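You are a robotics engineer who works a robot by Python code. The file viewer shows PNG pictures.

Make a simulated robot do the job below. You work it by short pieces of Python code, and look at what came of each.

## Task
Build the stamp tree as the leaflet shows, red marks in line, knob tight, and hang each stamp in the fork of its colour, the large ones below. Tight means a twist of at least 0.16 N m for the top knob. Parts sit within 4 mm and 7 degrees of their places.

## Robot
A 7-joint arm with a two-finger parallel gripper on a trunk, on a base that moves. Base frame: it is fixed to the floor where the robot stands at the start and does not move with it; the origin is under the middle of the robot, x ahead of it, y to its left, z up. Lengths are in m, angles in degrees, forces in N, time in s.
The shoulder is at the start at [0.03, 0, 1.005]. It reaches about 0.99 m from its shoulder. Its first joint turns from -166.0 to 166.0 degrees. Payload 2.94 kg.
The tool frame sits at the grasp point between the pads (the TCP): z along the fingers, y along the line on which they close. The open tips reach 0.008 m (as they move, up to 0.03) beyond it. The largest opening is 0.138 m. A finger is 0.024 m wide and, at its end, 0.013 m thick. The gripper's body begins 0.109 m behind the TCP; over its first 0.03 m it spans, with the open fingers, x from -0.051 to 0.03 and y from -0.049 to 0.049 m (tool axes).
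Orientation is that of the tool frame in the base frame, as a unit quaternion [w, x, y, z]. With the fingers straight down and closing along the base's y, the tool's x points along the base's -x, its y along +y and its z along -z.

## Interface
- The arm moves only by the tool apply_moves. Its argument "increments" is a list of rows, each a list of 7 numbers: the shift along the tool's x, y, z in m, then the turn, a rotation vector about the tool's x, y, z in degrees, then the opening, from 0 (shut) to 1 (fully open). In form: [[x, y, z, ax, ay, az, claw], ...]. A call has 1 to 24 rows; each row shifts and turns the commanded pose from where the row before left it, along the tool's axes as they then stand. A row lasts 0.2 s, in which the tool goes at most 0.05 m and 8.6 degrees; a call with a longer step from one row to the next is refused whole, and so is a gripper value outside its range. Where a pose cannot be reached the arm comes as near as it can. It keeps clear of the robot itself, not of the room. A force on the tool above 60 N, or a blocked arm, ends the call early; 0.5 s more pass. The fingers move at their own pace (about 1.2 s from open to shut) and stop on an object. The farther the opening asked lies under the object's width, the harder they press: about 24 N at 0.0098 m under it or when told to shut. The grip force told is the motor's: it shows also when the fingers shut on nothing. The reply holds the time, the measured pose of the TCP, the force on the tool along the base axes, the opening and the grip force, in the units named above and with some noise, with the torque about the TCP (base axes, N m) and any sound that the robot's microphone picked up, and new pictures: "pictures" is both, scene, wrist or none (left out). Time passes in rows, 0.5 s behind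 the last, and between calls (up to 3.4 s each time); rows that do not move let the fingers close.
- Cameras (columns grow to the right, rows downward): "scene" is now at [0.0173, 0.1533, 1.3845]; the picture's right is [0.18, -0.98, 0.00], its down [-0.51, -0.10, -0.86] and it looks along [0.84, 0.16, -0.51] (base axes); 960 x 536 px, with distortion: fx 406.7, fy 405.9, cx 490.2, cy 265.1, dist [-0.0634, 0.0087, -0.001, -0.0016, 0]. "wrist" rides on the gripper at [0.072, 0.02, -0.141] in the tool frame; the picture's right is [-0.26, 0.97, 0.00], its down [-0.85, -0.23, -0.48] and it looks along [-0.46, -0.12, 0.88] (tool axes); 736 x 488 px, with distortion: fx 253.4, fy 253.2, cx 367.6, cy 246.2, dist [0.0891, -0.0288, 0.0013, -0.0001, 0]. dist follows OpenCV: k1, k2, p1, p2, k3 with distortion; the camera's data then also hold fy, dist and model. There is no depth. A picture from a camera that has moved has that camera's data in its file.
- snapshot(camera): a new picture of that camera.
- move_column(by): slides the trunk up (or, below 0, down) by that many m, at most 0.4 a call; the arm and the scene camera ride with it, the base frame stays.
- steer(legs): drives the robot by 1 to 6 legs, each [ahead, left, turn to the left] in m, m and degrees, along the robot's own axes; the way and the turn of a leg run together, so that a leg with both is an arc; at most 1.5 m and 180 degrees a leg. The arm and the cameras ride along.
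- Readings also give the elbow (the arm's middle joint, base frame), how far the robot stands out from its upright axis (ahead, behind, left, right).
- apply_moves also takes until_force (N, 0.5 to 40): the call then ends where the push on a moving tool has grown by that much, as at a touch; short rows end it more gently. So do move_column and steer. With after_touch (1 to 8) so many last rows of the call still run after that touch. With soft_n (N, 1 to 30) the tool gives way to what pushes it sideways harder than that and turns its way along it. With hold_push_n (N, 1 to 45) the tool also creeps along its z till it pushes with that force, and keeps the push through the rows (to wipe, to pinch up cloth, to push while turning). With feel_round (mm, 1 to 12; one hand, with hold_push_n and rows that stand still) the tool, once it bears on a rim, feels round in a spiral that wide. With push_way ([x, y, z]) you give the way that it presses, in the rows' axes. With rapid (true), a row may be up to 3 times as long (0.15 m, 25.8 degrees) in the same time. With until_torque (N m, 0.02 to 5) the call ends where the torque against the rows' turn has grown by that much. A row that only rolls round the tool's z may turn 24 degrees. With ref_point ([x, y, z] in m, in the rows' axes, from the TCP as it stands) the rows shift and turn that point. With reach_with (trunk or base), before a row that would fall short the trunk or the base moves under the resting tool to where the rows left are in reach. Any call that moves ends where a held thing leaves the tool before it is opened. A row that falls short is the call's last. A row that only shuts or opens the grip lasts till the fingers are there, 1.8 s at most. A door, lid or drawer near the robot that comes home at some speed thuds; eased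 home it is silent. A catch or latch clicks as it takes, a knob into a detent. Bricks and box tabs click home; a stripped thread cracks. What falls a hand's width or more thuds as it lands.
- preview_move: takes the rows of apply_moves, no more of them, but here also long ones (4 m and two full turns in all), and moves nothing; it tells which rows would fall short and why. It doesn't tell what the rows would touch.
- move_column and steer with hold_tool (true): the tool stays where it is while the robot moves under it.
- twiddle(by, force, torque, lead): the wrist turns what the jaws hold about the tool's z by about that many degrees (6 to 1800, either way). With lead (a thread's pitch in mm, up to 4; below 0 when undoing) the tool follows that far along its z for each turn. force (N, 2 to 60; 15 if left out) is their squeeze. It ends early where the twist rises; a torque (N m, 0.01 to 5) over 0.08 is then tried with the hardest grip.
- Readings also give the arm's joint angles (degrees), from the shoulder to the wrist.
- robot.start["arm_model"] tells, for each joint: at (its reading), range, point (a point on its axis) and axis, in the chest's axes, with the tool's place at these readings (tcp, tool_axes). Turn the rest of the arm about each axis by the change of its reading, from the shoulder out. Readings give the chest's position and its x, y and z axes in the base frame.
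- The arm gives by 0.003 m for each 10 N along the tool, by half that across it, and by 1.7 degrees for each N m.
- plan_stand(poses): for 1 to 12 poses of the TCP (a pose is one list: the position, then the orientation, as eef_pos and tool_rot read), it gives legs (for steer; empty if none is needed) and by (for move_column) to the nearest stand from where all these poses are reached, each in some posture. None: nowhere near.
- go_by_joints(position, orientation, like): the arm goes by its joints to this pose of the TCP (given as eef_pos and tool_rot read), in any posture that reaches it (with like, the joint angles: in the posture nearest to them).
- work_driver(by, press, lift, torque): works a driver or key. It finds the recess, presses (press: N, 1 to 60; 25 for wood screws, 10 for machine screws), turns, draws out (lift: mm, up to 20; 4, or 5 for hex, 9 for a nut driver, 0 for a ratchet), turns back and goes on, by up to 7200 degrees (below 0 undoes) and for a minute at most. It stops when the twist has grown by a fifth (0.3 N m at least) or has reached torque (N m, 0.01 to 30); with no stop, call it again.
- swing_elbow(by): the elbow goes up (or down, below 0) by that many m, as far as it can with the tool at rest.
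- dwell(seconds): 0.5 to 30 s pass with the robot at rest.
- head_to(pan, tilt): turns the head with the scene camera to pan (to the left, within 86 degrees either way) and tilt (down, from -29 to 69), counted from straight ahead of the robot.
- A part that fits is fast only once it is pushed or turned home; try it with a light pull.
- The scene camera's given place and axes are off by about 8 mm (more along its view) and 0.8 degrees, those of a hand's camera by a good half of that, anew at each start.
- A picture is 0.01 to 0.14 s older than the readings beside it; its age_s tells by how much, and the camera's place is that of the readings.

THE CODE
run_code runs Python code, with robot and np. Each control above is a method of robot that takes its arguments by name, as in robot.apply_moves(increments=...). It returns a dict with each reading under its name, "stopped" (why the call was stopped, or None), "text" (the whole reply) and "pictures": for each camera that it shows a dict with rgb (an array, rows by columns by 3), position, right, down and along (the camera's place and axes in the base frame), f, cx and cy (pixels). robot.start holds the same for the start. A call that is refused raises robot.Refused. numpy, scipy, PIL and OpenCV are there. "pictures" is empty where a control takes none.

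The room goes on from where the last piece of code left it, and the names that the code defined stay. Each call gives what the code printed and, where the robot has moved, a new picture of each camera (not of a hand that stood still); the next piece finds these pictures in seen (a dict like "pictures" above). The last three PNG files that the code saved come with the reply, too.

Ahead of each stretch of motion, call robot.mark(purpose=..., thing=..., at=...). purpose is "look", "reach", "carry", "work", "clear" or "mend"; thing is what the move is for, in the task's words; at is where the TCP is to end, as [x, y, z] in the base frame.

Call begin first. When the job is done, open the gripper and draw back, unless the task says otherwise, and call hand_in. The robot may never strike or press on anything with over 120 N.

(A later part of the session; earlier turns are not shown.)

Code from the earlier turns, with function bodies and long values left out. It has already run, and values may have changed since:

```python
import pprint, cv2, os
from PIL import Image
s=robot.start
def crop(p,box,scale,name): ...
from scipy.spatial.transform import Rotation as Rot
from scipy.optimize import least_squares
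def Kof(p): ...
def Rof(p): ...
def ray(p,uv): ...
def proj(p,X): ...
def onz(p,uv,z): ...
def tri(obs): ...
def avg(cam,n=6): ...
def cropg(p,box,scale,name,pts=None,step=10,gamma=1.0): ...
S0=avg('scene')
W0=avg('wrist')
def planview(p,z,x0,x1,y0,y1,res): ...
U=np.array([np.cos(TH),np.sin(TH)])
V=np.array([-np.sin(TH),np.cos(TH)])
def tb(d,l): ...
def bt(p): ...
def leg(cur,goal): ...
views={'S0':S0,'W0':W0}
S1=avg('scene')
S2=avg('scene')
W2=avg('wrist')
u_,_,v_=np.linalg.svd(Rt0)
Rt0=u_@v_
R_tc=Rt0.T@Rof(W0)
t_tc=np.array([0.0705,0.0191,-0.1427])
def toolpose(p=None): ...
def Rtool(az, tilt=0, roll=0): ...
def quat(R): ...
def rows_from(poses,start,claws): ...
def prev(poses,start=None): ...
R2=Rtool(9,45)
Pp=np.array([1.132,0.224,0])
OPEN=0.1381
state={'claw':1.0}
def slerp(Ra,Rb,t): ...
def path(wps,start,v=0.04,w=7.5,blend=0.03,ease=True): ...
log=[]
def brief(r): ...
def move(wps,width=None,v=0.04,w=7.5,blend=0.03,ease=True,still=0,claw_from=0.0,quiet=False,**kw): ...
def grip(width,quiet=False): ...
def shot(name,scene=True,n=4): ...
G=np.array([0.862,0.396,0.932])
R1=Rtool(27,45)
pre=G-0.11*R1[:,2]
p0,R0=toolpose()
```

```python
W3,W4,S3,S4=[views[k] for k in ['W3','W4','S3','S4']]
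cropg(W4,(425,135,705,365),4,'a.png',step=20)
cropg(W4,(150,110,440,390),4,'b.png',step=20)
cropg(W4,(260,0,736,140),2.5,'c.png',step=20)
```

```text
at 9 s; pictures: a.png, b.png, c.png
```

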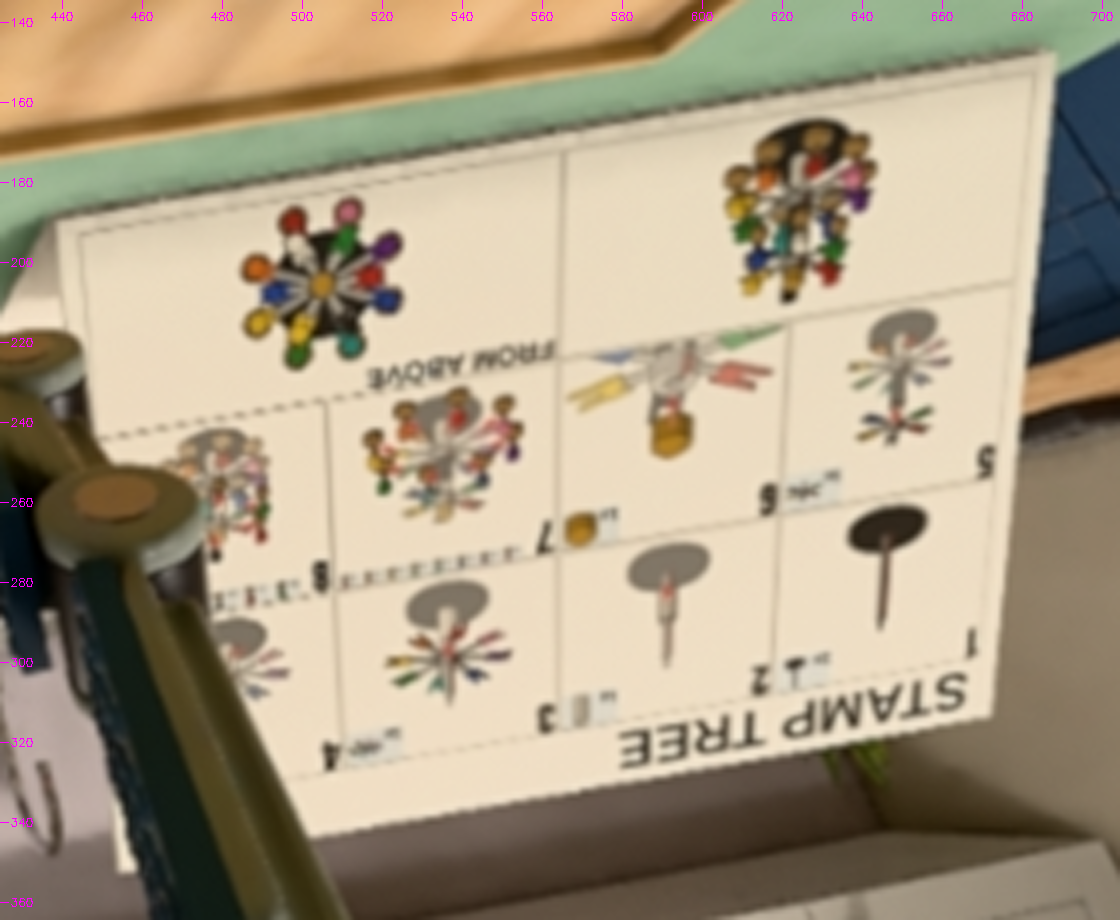

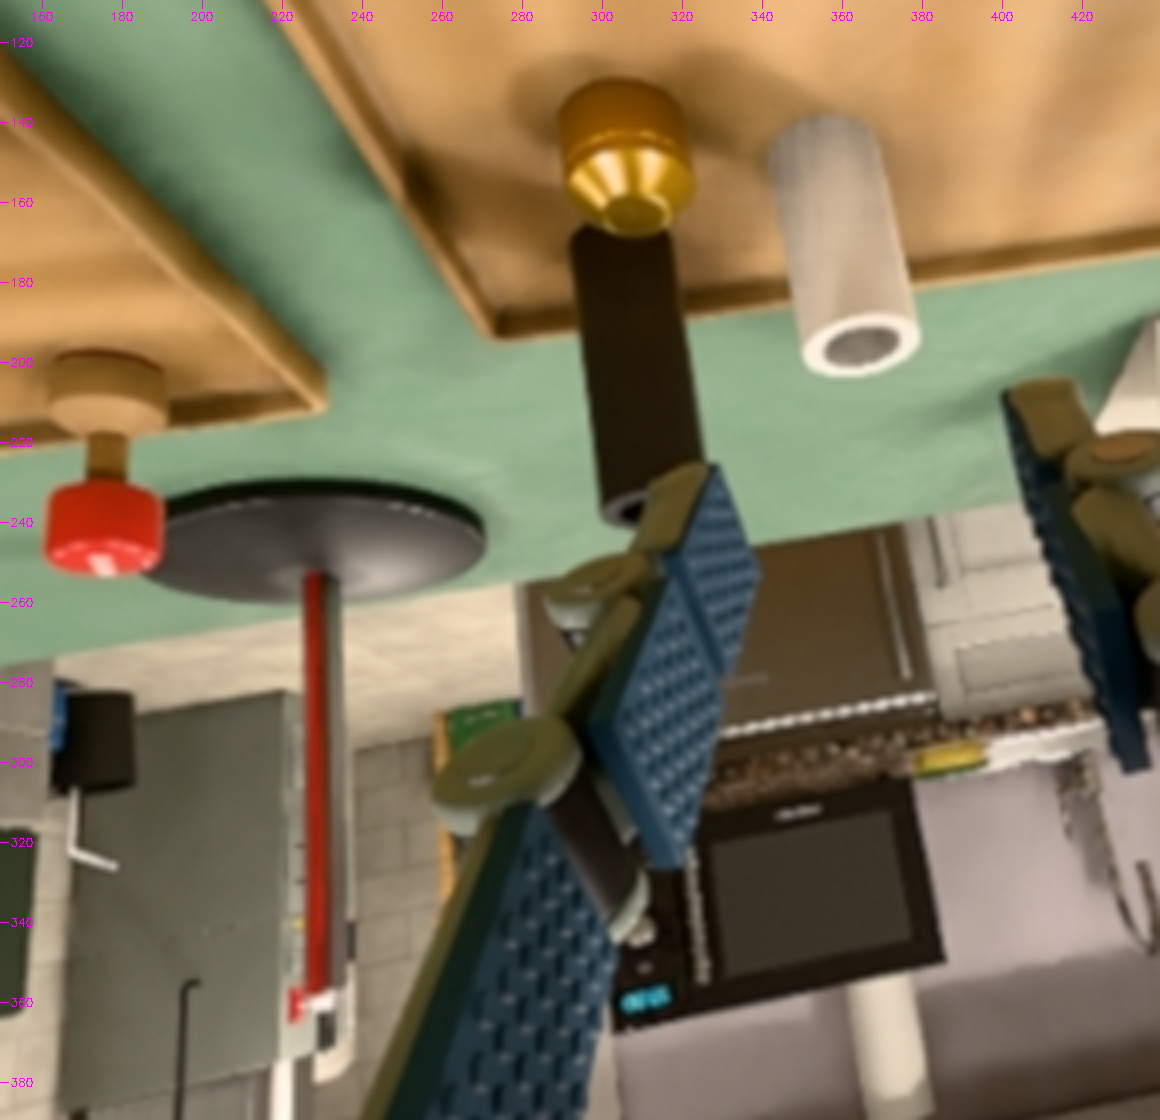

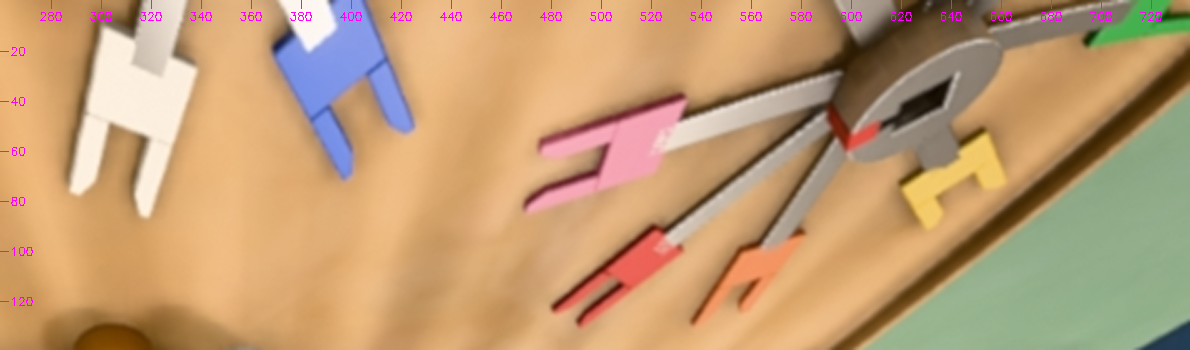

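```python
from scipy.sparse import lil_matrix
cal={'wrist':np.zeros(6),'scene':np.zeros(6)}   # rotvec (rad, camera axes), shift (camera axes)
dv={}
def corr(p,c=None,d=None,name=None):
    c=cal[p['cam']] if c is None else c
    R=Rof(p); q=dict(p)
    pos=np.array(p['position'])+R@c[3:]; R2=R@Rot.from_rotvec(c[:3]).as_matrix()
    if d is not None:
        pos=pos+d[3:]; R2=Rot.from_rotvec(d[:3]).as_matrix()@R2
    q['position']=pos;q['right'],q['down'],q['along']=R2.T
    return q
def C(n): return corr(views[n],d=dv.get(n))
def fproj(p,Xc):
    x=Xc[:,0]/Xc[:,2];y=Xc[:,1]/Xc[:,2];r2=x*x+y*y;k1,k2,p1,p2,k3=p['dist']
    f=1+k1*r2+k2*r2*r2+k3*r2**3
    return np.c_[p['f']*(x*f+2*p1*x*y+p2*(r2+2*x*x))+p['cx'],p['fy']*(y*f+p1*(r2+2*y*y)+2*p2*x*y)+p['cy']]
def proj(p,X):
    R=np.array([p['right'],p['down'],p['along']]).T
    uv=fproj(p,(np.array(X,float).reshape(-1,3)-p['position'])@R)
    return uv[0] if np.ndim(X)==1 else uv
def ortho(p,O,ex,ey,w,h,res):
    a,b=np.meshgrid(np.arange(int(w/res))*res,np.arange(int(h/res))*res)
    Pw=O+a.reshape(-1,1)*ex+b.reshape(-1,1)*ey
    Xc=(Pw-p['position'])@Rof(p); ok=(Xc[:,2]>0.02)&(np.hypot(Xc[:,0],Xc[:,1])<1.75*Xc[:,2])
    Xc[~ok]=[0,0,1]
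    uv=fproj(p,Xc).astype(np.float32); H,Wd=p['rgb'].shape[:2]
    ok&=(uv[:,0]>1)&(uv[:,0]<Wd-2)&(uv[:,1]>1)&(uv[:,1]<H-2)
    uv=uv.reshape(a.shape+(2,))
    im=cv2.remap(p['rgb'],uv[...,0],uv[...,1],cv2.INTER_CUBIC); ok=ok.reshape(a.shape); im[~ok]=0
    return im,ok
def prep(im,s1=1.0,s2=8):
    f=im.astype(np.float32); return cv2.GaussianBlur(f,(0,0),s1)-cv2.GaussianBlur(f,(0,0),s2)
def match_plane(pl,names,ref,hw=12,sr=12,nf=80,thr=0.8,mask=None,s1=1.0,q=0.03,pts=None):
    O,ex,ey,w,h,res=pl
    cs={n:C(n) for n in names}; ims={n:ortho(cs[n],*pl) for n in names}; F={n:prep(ims[n][0],s1) for n in names}
    ok=cv2.erode(ims[ref][1].astype(np.uint8),np.ones((2*hw+9,2*hw+9),np.uint8))
    if mask is not None: ok=ok&mask(ims[ref][0]).astype(np.uint8)
    if pts is None:
        g=sum(cv2.cornerMinEigenVal(np.ascontiguousarray(F[ref][...,c]),hw+1) for c in range(3))*ok
        mx=cv2.dilate(g,np.ones((hw+1,hw+1),np.uint8)); yy,xx=np.nonzero((g==mx)&(g>q*g.max())); o=np.argsort(-g[yy,xx])[:nf]; pts=list(zip(xx[o],yy[o]))
    tr=[]
    for x,y in pts:
        m=hw+sr
        if x<m or y<m or x>=ok.shape[1]-m or y>=ok.shape[0]-m: continue
        T=F[ref][y-hw:y+hw+1,x-hw:x+hw+1]; X=O+x*res*ex+y*res*ey; ob={ref:proj(cs[ref],X)}
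        for n in names:
            if n==ref or not ims[n][1][y-hw-3:y+hw+4,x-hw-3:x+hw+4].all(): continue
            sc=cv2.matchTemplate(F[n][y-m:y+m+1,x-m:x+m+1],T,cv2.TM_CCOEFF_NORMED)
            j,i=np.unravel_index(sc.argmax(),sc.shape)
            if sc[j,i]<thr or i in(0,2*sr) or j in(0,2*sr): continue
            z=sc[j-1:j+2,i-1:i+2]; gr=np.array([z[1,2]-z[1,0],z[2,1]-z[0,1]])/2
            Hs=np.array([[z[1,2]-2*z[1,1]+z[1,0],(z[2,2]+z[0,0]-z[0,2]-z[2,0])/4],[0,z[2,1]-2*z[1,1]+z[0,1]]]);Hs[1,0]=Hs[0,1]
            if np.linalg.eigvalsh(Hs).max()>-0.002: continue
            dd=-np.linalg.solve(Hs,gr)
            if np.abs(dd).max()>1: continue
            ob[n]=proj(cs[n],X+(i-sr+dd[0])*res*ex+(j-sr+dd[1])*res*ey)
        if len(ob)>1: tr.append((X,ob))
    return tr,ims
def BA(tracks,sp=0.0004,sr=0.0006,verbose=True,free=None):
    names=sorted({n for X,ob in tracks for n in ob}); ni={n:i for i,n in enumerate(names)}
    Xs=np.array([X for X,ob in tracks]); nX=len(Xs); nV=len(names)
    by={n:([i for i,(X,ob) in enumerate(tracks) if n in ob],np.array([ob[n] for X,ob in tracks if n in ob])) for n in names}
    R0={n:Rof(views[n]) for n in names}
    pri={'wrist':np.r_[[np.radians(.45)]*3,[.004]*3],'scene':np.r_[[np.radians(.8)]*3,.008,.008,.012]}
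    def res(x,parts=False):
        X=x[12+6*nV:].reshape(-1,3); out=[]
        for n in names:
            p=views[n]; c=x[:6] if p['cam']=='wrist' else x[6:12]; d=x[12+6*ni[n]:18+6*ni[n]]
            pos=p['position']+R0[n]@c[3:]+d[3:]; R=Rot.from_rotvec(d[:3]).as_matrix()@R0[n]@Rot.from_rotvec(c[:3]).as_matrix()
            out.append((fproj(p,(X[by[n][0]]-pos)@R)-by[n][1]))
        if parts: return out
        e=np.concatenate(out)/0.3; r=np.linalg.norm(e,axis=1,keepdims=True)+1e-9
        e=e*np.sqrt(np.log1p(r**2/2.0)*2.0)/r
        return np.r_[e.ravel(),x[:6]/pri['wrist'],x[6:12]/pri['scene'],(x[12:12+6*nV].reshape(-1,6)/np.r_[[sr]*3,[sp]*3]).ravel(),((X-Xs)/0.1).ravel()]
    x0=np.r_[cal['wrist'],cal['scene'],np.concatenate([dv.get(n,np.zeros(6)) for n in names]),Xs.ravel()]
    m=len(res(x0)); Sp=lil_matrix((m,len(x0)),dtype=int); k=0
    for n in names:
        o=0 if views[n]['cam']=='wrist' else 6
        for i in by[n][0]:
            Sp[k:k+2,o:o+6]=1;Sp[k:k+2,12+6*ni[n]:18+6*ni[n]]=1;Sp[k:k+2,12+6*nV+3*i:15+6*nV+3*i]=1;k+=2
    for j in range(len(x0)): Sp[k+j,j]=1
    from scipy.optimize._numdiff import approx_derivative,group_columns
    from scipy.sparse.linalg import spsolve
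    from scipy.sparse import diags
    Sp=Sp.tocsr(); gp=group_columns(Sp); x=x0; lam=1e-4; f=res(x)
    for it in range(40):
        J=approx_derivative(res,x,method='2-point',abs_step=1e-7,f0=f,sparsity=(Sp,gp)); Hh=(J.T@J).tocsc(); g=J.T@f
        for t in range(8):
            dx=-spsolve(Hh+lam*diags(Hh.diagonal()),g); f2=res(x+dx)
            if f2@f2<f@f: break
            lam*=10
        gain=f@f-f2@f2
        if gain<=0: break
        x=x+dx;f=f2;lam=max(lam/10,1e-10)
        if gain<0.02: break
    cal['wrist']=x[:6];cal['scene']=x[6:12]
    for n in names: dv[n]=x[12+6*ni[n]:18+6*ni[n]]
    X=x[12+6*nV:].reshape(-1,3)
    if verbose:
        from scipy.sparse.linalg import splu
        cov=splu(Hh).solve(np.eye(len(x))[:,:12])[:12]; sd=np.sqrt(np.diag(cov))
        print('it',it,'cost',f@f)
        for k_,o in (('wrist',0),('scene',6)): print(k_,'deg',np.degrees(x[o:o+3]).round(3),'mm',(x[o+3:o+6]*1e3).round(2),'sd',np.degrees(sd[o:o+3]).round(3),(sd[o+3:o+6]*1e3).round(2))
        for n,e in zip(names,res(x,True)): print(n,len(e),'med %.2f'%np.median(np.linalg.norm(e,axis=1)),np.degrees(dv[n][:3]).round(3),(dv[n][3:]*1e3).round(2))
    return X
LC=[tri(o) for o in ([(S1,(340.5,140.3)),(W4,(672.3,313.3))],[(S1,(509,146)),(W4,(454,352.5))],[(S1,(332.3,261)),(W4,(688.3,147.5))],[(S1,(498.7,276)),(W4,(438.5,189.5))])]
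for c_ in LC: print(c_)
ex=LC[1][0]-LC[0][0];wl=np.linalg.norm(ex);ex/=wl;ey=LC[2][0]-LC[0][0];ey-=ex*(ey@ex);hl=np.linalg.norm(ey);ey/=hl
PL_leaf=(LC[0][0]-0.02*ex-0.02*ey,ex,ey,wl+0.04,hl+0.04,0.001)
U3=np.r_[U,0];V3=np.r_[V,0]
PL_tray=(np.r_[tb(0.48,0.9),0.884],-V3,-U3,0.6,0.44,0.001)
PL_floor=(np.array([1.6,1.5,0]),np.array([0,-1.,0]),np.array([-1.,0,0]),2.8,2.0,0.004)
allv=['S0','S1','S2','S4','W0','W1','W2','W3','W4']
t1,i1=match_plane(PL_leaf,allv,'S1',sr=14);t2,i2=match_plane(PL_tray,allv,'W2',sr=14,hw=14);t3,i3=match_plane(PL_floor,allv,'W0',sr=8,nf=200,thr=0.6,q=0.001)
print(len(t1),len(t2),len(t3))
Image.fromarray(np.vstack([np.hstack([i2[n][0] for n in allv[k:k+3]]) for k in (0,3,6)])).save('a.png')
X=BA(t1+t2+t3)
```

```text
(array([0.9962, 1.0136, 1.1355]), [array([0., 0.]), array([-0., -0.])])
(array([1.1202, 0.6091, 1.1346]), [array([ 0.3, -0.1]), array([ 0.4, -0.3])])
(array([0.8497, 0.9687, 0.8734]), [array([-0.1,  0.3]), array([-0.2,  0.4])])
(array([0.9715, 0.5683, 0.8662]), [array([-0.1,  0.3]), array([-0.1,  0.4])])
70 64 69
it 11 cost 249.20506388906293
wrist deg [ 0.167 -0.068 -0.205] mm [ 1.06 -2.9   0.91] sd [0.085 0.063 0.076] [2.04 1.14 1.14]
scene deg [-0.364 -0.397  0.11 ] mm [9.13 2.13 7.97] sd [0.086 0.065 0.077] [2.1  1.38 1.62]
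S0 96 med 0.08 [ 0.016 -0.006 -0.002] [-0.16 -0.15 -0.02]
S1 114 med 0.08 [ 0.006 -0.012  0.001] [-0.03  0.03  0.18]
S2 49 med 0.10 [-0.011  0.008  0.004] [ 0.06  0.04 -0.06]
S4 110 med 0.07 [-0.013  0.006 -0.002] [ 0.11  0.1  -0.1 ]
W0 129 med 0.06 [-0.034 -0.029 -0.014] [ 0.16  0.17 -0.4 ]
W1 155 med 0.06 [0.003 0.016 0.001] [-0.19 -0.15  0.2 ]
W2 163 med 0.06 [0.026 0.021 0.01 ] [ 0.09 -0.09  0.19]
W3 93 med 0.09 [-0.008  0.013  0.047] [-0.35  0.44 -0.08]
W4 74 med 0.04 [ 0.019 -0.006 -0.042] [ 0.33 -0.38  0.11]
at 9 s; pictures: a.png
```

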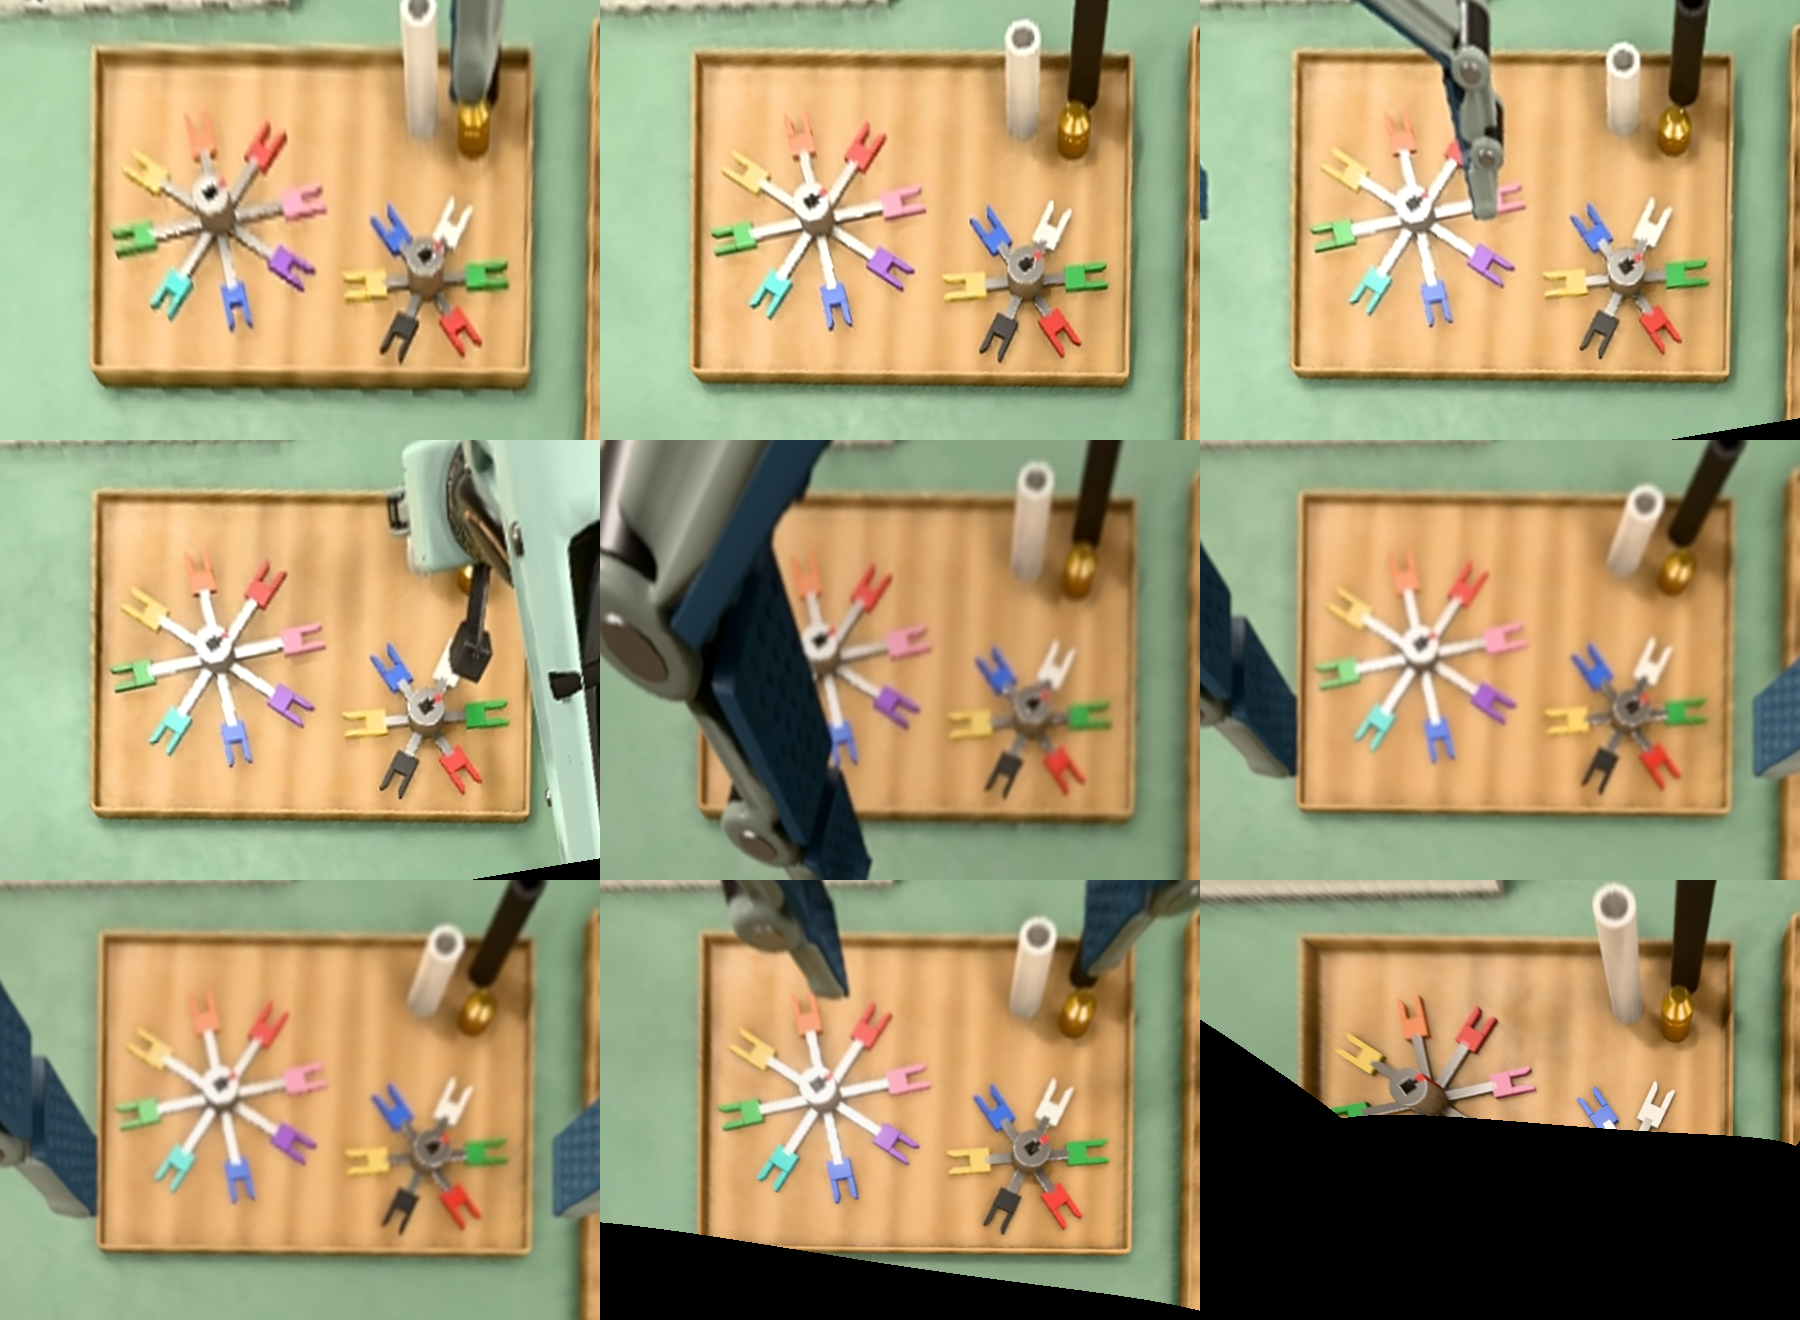

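```python
print(np.array([robot.snapshot(camera='wrist')['pictures']['wrist']['position'] for i in range(4)]), W4['position'])
def two(p,b1,b2,sc,name,gamma=0.6):
    a=cropg(p,b1,sc,None,gamma=gamma);b=cropg(p,b2,sc,None,gamma=gamma);Image.fromarray(np.hstack([a,b])).save(name)
two(W2,(205,245,285,345),(470,185,550,285),8,'a.png')
two(W3,(255,215,335,315),(415,190,495,290),8,'b.png')
two(W4,(280,215,360,315),(385,195,465,295),8,'c.png')
for r,p,R in log: print(np.array(r['eef_pos'])-p)
```

```text
[[0.6496 0.3086 1.0603]
 [0.6496 0.3086 1.0603]
 [0.6496 0.3086 1.0603]
 [0.6496 0.3086 1.0603]] [0.6496 0.3086 1.0603]
[-0.0013  0.0004  0.    ]
[-0.0003 -0.0021  0.0003]
at 9 s; pictures: a.png, b.png, c.png
```

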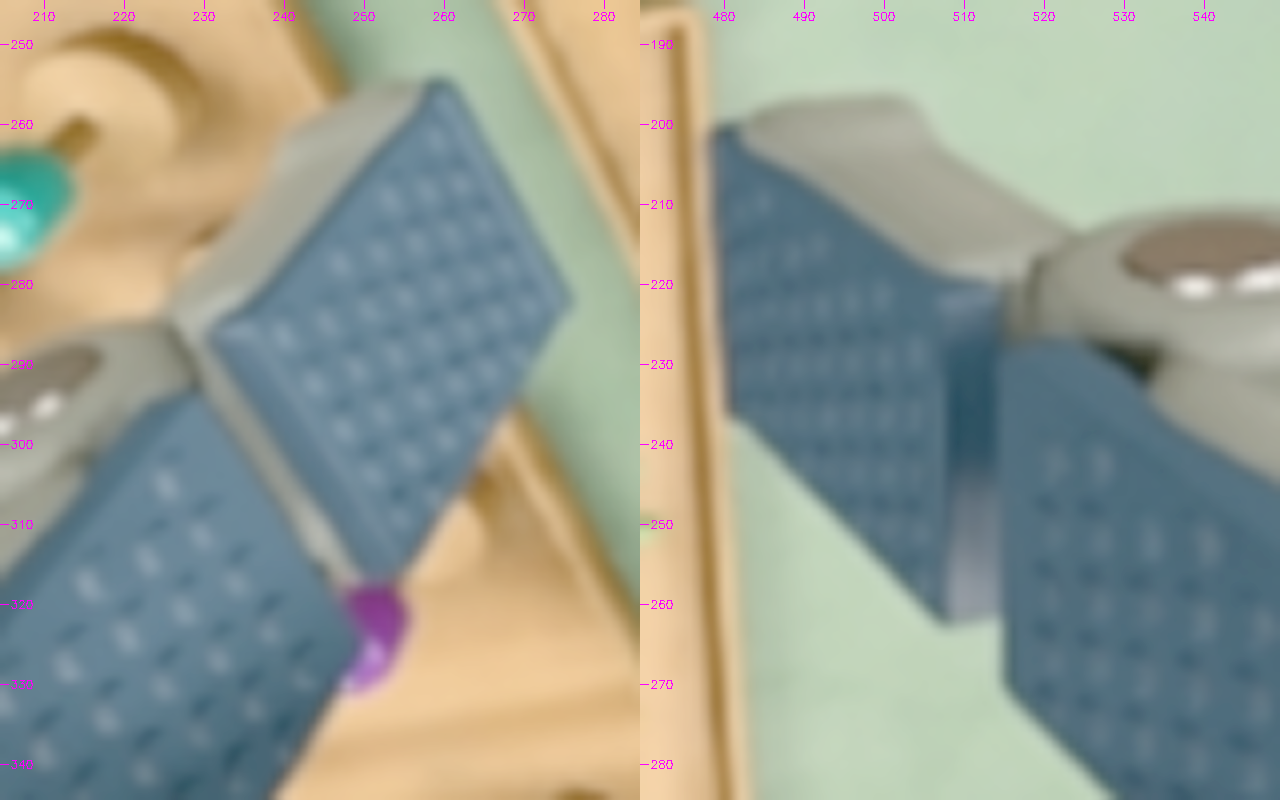

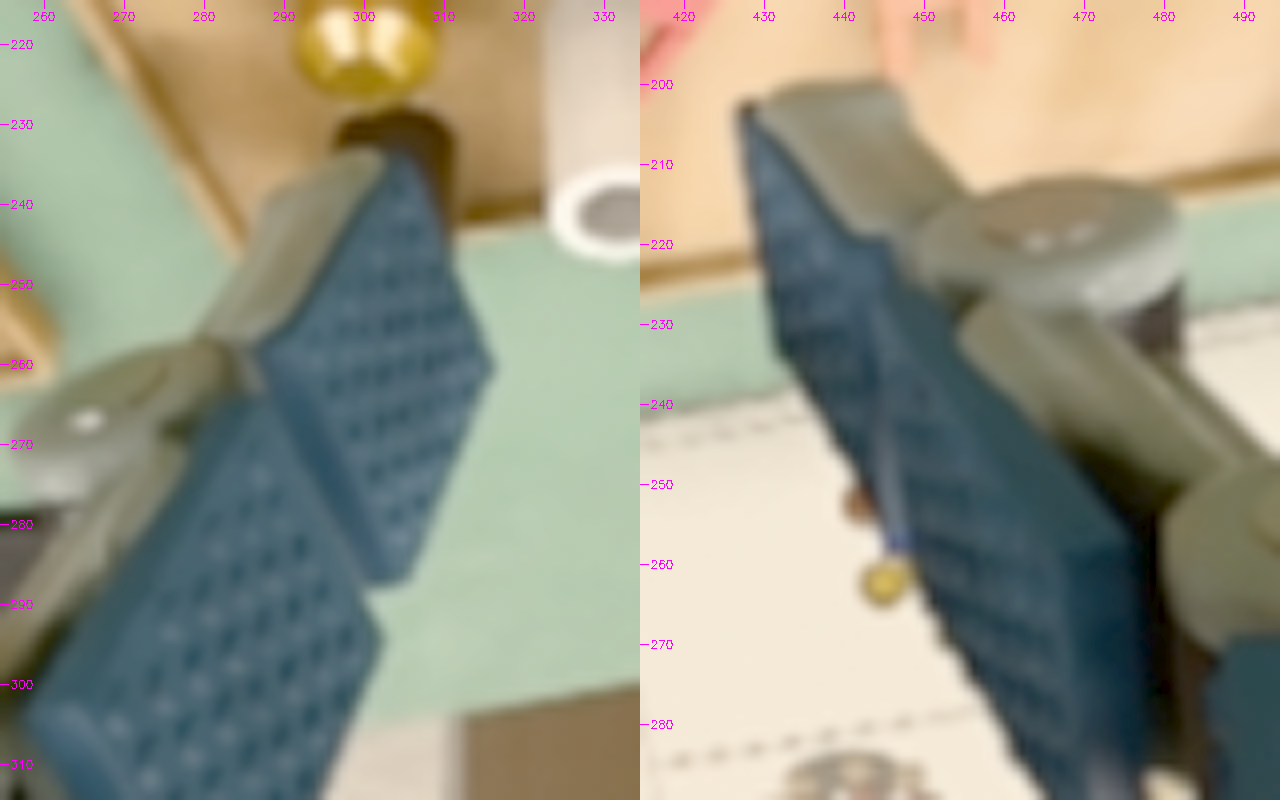

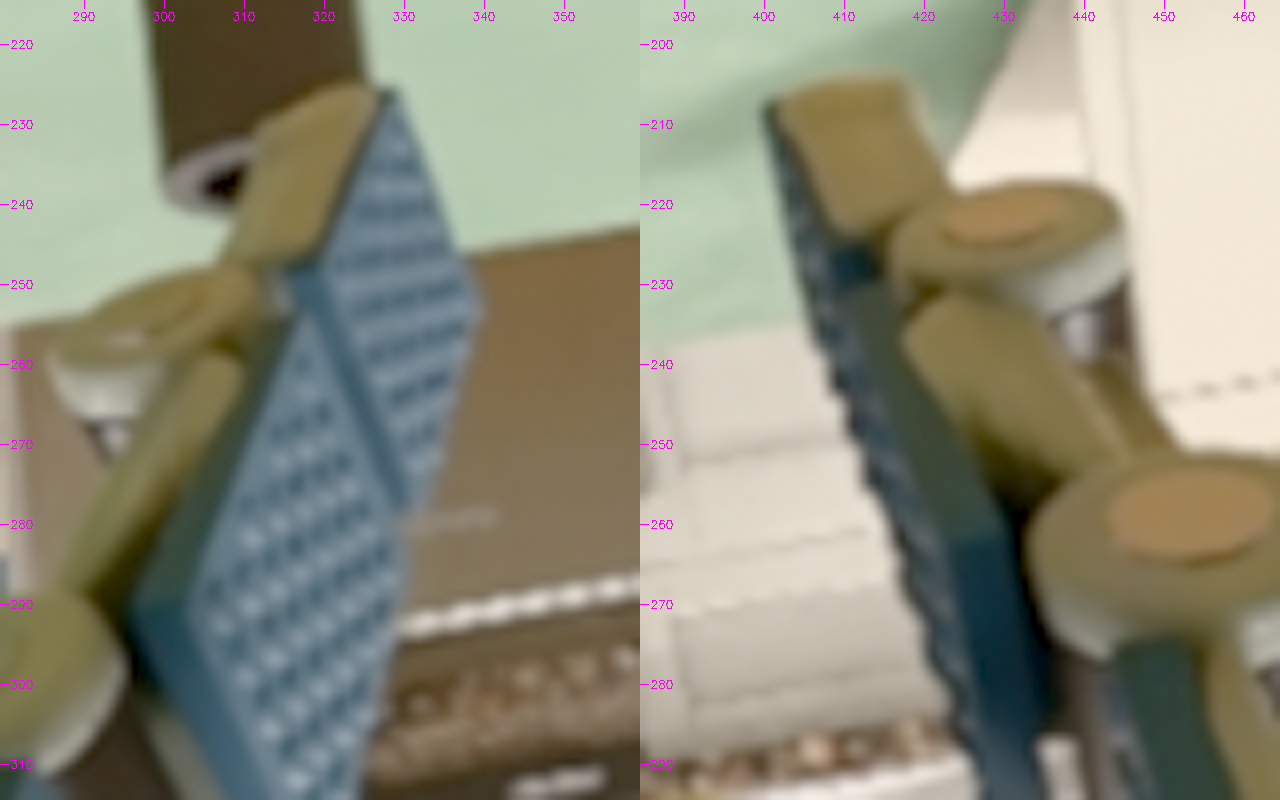

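```python
FO={0.1381:[(260.7,254.2),(276.2,281.8),(478.2,200.6),(480.5,236.3)],0.0851:[(305.6,233.3),(316.4,260.5),(426.7,202.5),(431.3,233.3)],0.0501:[(328.8,225.6),(339.8,253.3),(399.8,207.3),(405.5,236.5)]}
def camtool(c=None):
    c=cal['wrist'] if c is None else c
    q={k:W0[k] for k in ('f','fy','cx','cy','dist')}
    q['position']=t_tc+R_tc@c[3:]; q['right'],q['down'],q['along']=(R_tc@Rot.from_rotvec(c[:3]).as_matrix()).T
    return q
def fres(x):
    q=camtool(); q['position']=x[:3]; out=[]
    for (o,uv),z in zip(FO.items(),[0.008,x[4],x[5]]):
        h=o/2+x[6]
        out.append(proj(q,np.array([[x[3],-h,z],[-x[3],-h,z],[x[3],h,z],[-x[3],h,z]]))-uv)
    return np.r_[np.ravel(out),x[6]/0.002]
f=least_squares(fres,[0.07,0.02,-0.14,0.012,0.02,0.03,0]);print(f.x*1000,f.fun.round(1)); print('BA camera in tool',camtool()['position']*1000)
for k,ob in {'white':[('S0',(455.5,235.3)),('W0',(466.2,369)),('S1',(557.2,290.8)),('S2',(549.4,364.6)),('W2',(346.5,332.3)),('W4',(364.7,195.7))],
 'black':[('W0',(450.2,392.3)),('S1',(590.6,275.3)),('S2',(579.2,350.8)),('W2',(324.2,355))],
 'stud':[('S0',(540,146.3)),('S1',(678.8,184)),('S2',(659.7,263)),('W4',(230.8,371.8))],
 'hubS':[('S0',(456.7,286)),('W0',(435.7,314.5)),('S1',(552.2,365.3)),('S2',(544,438.7)),('W2',(325,267.4))]}.items():
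    print(k,*tri([(C(n),uv) for n,uv in ob]))
print('floor z',np.percentile(X[len(t1)+len(t2):,2],[25,50,75]),'tray',np.percentile(X[len(t1):len(t1)+len(t2),2],[10,25,50,75]))
```

```text
[  74.4926   20.231  -137.4102   11.7126   25.7462   29.287     0.5639] [-0.1 -0.2 -0.3  0.3 -0.   0.3 -0.1 -0.5 -0.5 -0.3  0.4 -0.2 -0.4  0.3  0.1  0.3  0.5 -0.4 -0.3 -0.6  0.   0.3  0.7  0.6  0.3]
BA camera in tool [  72.2628   20.6697 -140.5176]
white [0.8712 0.3972 0.9284] [array([-0.1,  0. ]), array([ 0.1, -0. ]), array([0. , 0.2]), array([0.4, 0.2]), array([0.1, 0.2]), array([0.3, 0.3])]
black [0.9148 0.3453 0.9526] [array([0.2, 0.1]), array([0. , 0.1]), array([0.1, 0.1]), array([-0., -0.])]
stud [1.1502 0.2241 1.0795] [array([ 0.2, -0.1]), array([-0.2,  0.2]), array([0.2, 0.1]), array([0.5, 0. ])]
hubS [0.717  0.3545 0.8884] [array([0.1, 0. ]), array([0.2, 0.2]), array([-0. ,  0.2]), array([0. , 0.3]), array([0. , 0.1])]
floor z [-0.0029 -0.0016 -0.0004] tray [0.8692 0.8707 0.8721 0.8752]
at 9 s; pictures: none, as the robot has not moved
```

```python
import inspect
FPRI={'c':np.array([0.0745,0.0202,-0.1385]),'s':np.array([0.0007,0.0004,0.002])}
def BA(tracks,sp=0.0004,sr=0.0006,verbose=True,lastn=99):
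    from scipy.optimize._numdiff import approx_derivative,group_columns
    from scipy.sparse.linalg import spsolve,splu
    from scipy.sparse import diags
    names=[n for n in views if any(n in ob for X,ob in tracks)]; ni={n:i for i,n in enumerate(names)}
    Xs=np.array([X for X,ob in tracks]); nV=len(names)
    by={n:([i for i,(X,ob) in enumerate(tracks) if n in ob],np.array([ob[n] for X,ob in tracks if n in ob])) for n in names}
    R0={n:Rof(views[n]) for n in names}
    pri={'wrist':np.r_[[np.radians(.45)]*3,[.005]*3],'scene':np.r_[[np.radians(.8)]*3,.008,.008,.012]}
    sg=np.array([np.r_[[sr]*3,[sp]*3]*views[n].get('loose',1) for n in names])
    def res(x,parts=False):
        X=x[12+6*nV:].reshape(-1,3); out=[]
        for n in names:
            p=views[n]; c=x[:6] if p['cam']=='wrist' else x[6:12]; d=x[12+6*ni[n]:18+6*ni[n]]
            pos=p['position']+R0[n]@c[3:]+d[3:]; R=Rot.from_rotvec(d[:3]).as_matrix()@R0[n]@Rot.from_rotvec(c[:3]).as_matrix()
            out.append((fproj(p,(X[by[n][0]]-pos)@R)-by[n][1]))
        if parts: return out
        e=np.concatenate(out)/0.2; r=np.linalg.norm(e,axis=1,keepdims=True)+1e-9
        e=e*np.sqrt(np.log1p(r**2/2.0)*2.0)/r
        return np.r_[e.ravel(),x[:6]/pri['wrist'],x[6:12]/pri['scene'],(x[12:12+6*nV].reshape(-1,6)/sg).ravel(),((X-Xs)/0.1).ravel(),(t_tc+R_tc@x[3:6]-FPRI['c'])/FPRI['s']]
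    x0=np.r_[cal['wrist'],cal['scene'],np.concatenate([dv.get(n,np.zeros(6)) for n in names]),Xs.ravel()]
    m=len(res(x0)); Sp=lil_matrix((m,len(x0)),dtype=int); k=0
    for n in names:
        o=0 if views[n]['cam']=='wrist' else 6
        for i in by[n][0]:
            Sp[k:k+2,o:o+6]=1;Sp[k:k+2,12+6*ni[n]:18+6*ni[n]]=1;Sp[k:k+2,12+6*nV+3*i:15+6*nV+3*i]=1;k+=2
    for j in range(len(x0)): Sp[k+j,j]=1
    Sp[m-3:,3:6]=1
    Sp=Sp.tocsr(); gp=group_columns(Sp); x=x0; lam=1e-6; f=res(x)
    for it in range(40):
        J=approx_derivative(res,x,method='2-point',abs_step=1e-7,f0=f,sparsity=(Sp,gp)); Hh=(J.T@J).tocsc(); g=J.T@f
        for t in range(8):
            dx=-spsolve(Hh+lam*diags(Hh.diagonal()),g); f2=res(x+dx)
            if f2@f2<f@f: break
            lam*=10
        gain=f@f-f2@f2
        if gain<=0: break
        x=x+dx;f=f2;lam=max(lam/10,1e-10)
        if gain<0.02: break
    cal['wrist']=x[:6];cal['scene']=x[6:12]
    for n in names: dv[n]=x[12+6*ni[n]:18+6*ni[n]]
    X=x[12+6*nV:].reshape(-1,3)
    if verbose:
        cov=splu(Hh).solve(np.eye(len(x),12))[:12]; sd=np.sqrt(np.diag(cov))
        print('it',it,'cost %.0f'%(f@f),'cam in tool',(t_tc+R_tc@x[3:6])*1e3)
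        for k_,o in (('wrist',0),('scene',6)): print(k_,'deg',np.degrees(x[o:o+3]).round(3),'mm',(x[o+3:o+6]*1e3).round(2),'sd',np.degrees(sd[o:o+3]).round(3),(sd[o+3:o+6]*1e3).round(2))
        for n,e in list(zip(names,res(x,True)))[-lastn:]: print(n,len(e),'med %.2f'%np.median(np.linalg.norm(e,axis=1)),np.degrees(dv[n][:3]).round(3),(dv[n][3:]*1e3).round(2))
    return X
def refit_leaf(Xl):
    global PL_leaf
    O,ex,ey,w,h,res=PL_leaf; n=np.cross(ex,ey); q=Xl-O; A=np.c_[q@ex,q@ey,np.ones(len(q))]; z=q@n
    f=least_squares(lambda c:A@c-z,[0,0,0],loss='cauchy',f_scale=0.001).x
    O=O+f[2]*n; ex=ex+f[0]*n; ex/=np.linalg.norm(ex); ey=ey+f[1]*n; ey-=ex*(ex@ey); ey/=np.linalg.norm(ey)
    PL_leaf=(O,ex,ey,w,h,res)
refit_leaf(X[:len(t1)]); PL_tray=(np.r_[tb(0.48,0.9),0.872],-V3,-U3,0.6,0.44,0.001)
t1,i1=match_plane(PL_leaf,allv,'S1',sr=5);t2,i2=match_plane(PL_tray,allv,'W2',sr=5,hw=14);t3,i3=match_plane(PL_floor,allv,'W0',sr=4,nf=200,thr=0.6,q=0.001)
X=BA(t1+t2+t3)
wh,e=tri([(C(n),uv) for n,uv in [('S0',(455.5,235.3)),('W0',(466.2,369)),('S1',(557.2,290.8)),('S2',(549.4,364.6)),('W2',(346.5,332.3)),('W4',(364.7,195.7))]]);print(wh,e)
G=wh-[0,0,0.016]; PADZ=0.016
r=move([(G-PADZ*R1[:,2],R1)],width=0.044,v=0.025); shot('5')
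cropg(views['W5'],(260,130,480,330),5,'a.png')
```

```text
it 17 cost 311 cam in tool [  73.5656   20.1953 -140.3752]
wrist deg [ 0.177 -0.074 -0.152] mm [ 0.26 -3.96  0.5 ] sd [0.072 0.054 0.064] [0.41 0.63 0.85]
scene deg [-0.372 -0.38   0.156] mm [9.45 3.03 6.73] sd [0.076 0.056 0.066] [0.72 1.11 0.89]
S0 91 med 0.07 [ 0.018 -0.001 -0.007] [-0.34 -0.31 -0.09]
W0 122 med 0.05 [-0.038 -0.027 -0.015] [ 0.11  0.05 -0.55]
S1 107 med 0.07 [ 0.012 -0.007 -0.001] [-0.02  0.13  0.14]
W1 156 med 0.06 [0.004 0.018 0.007] [-0.05 -0.06  0.08]
S2 43 med 0.09 [-0.016  0.004  0.012] [ 0.13  0.08 -0.02]
W2 163 med 0.05 [0.026 0.026 0.017] [0.28 0.03 0.07]
W3 88 med 0.09 [-0.013  0.01   0.039] [-0.47  0.44  0.14]
W4 74 med 0.04 [ 0.033 -0.007 -0.041] [ 0.21 -0.5   0.27]
S4 107 med 0.07 [-0.013  0.001 -0.002] [ 0.15  0.15 -0.05]
[0.8705 0.3963 0.9275] [array([-0.1,  0. ]), array([ 0.1, -0.1]), array([0. , 0.2]), array([0.4, 0.3]), array([0.1, 0.2]), array([0.3, 0.4])]
6 rows; stopped=None pos=[0.8586, 0.392, 0.9222] F=[-0.2, -1.3, 0.1] T=[0.0, 0.02, -0.02] open=0.0441 grip=0.1 joints=[-32.5, 50.9, -25.1, 109.3, -27.0, -26.0, 40.5] | joints allow a turn about the tool's z of: [300.0, -300.0]
   err mm [-1.8  0.6 -2.1] deg [0.19 0.05 0.32]
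at 10 s; pictures: scene, wrist, a.png
```

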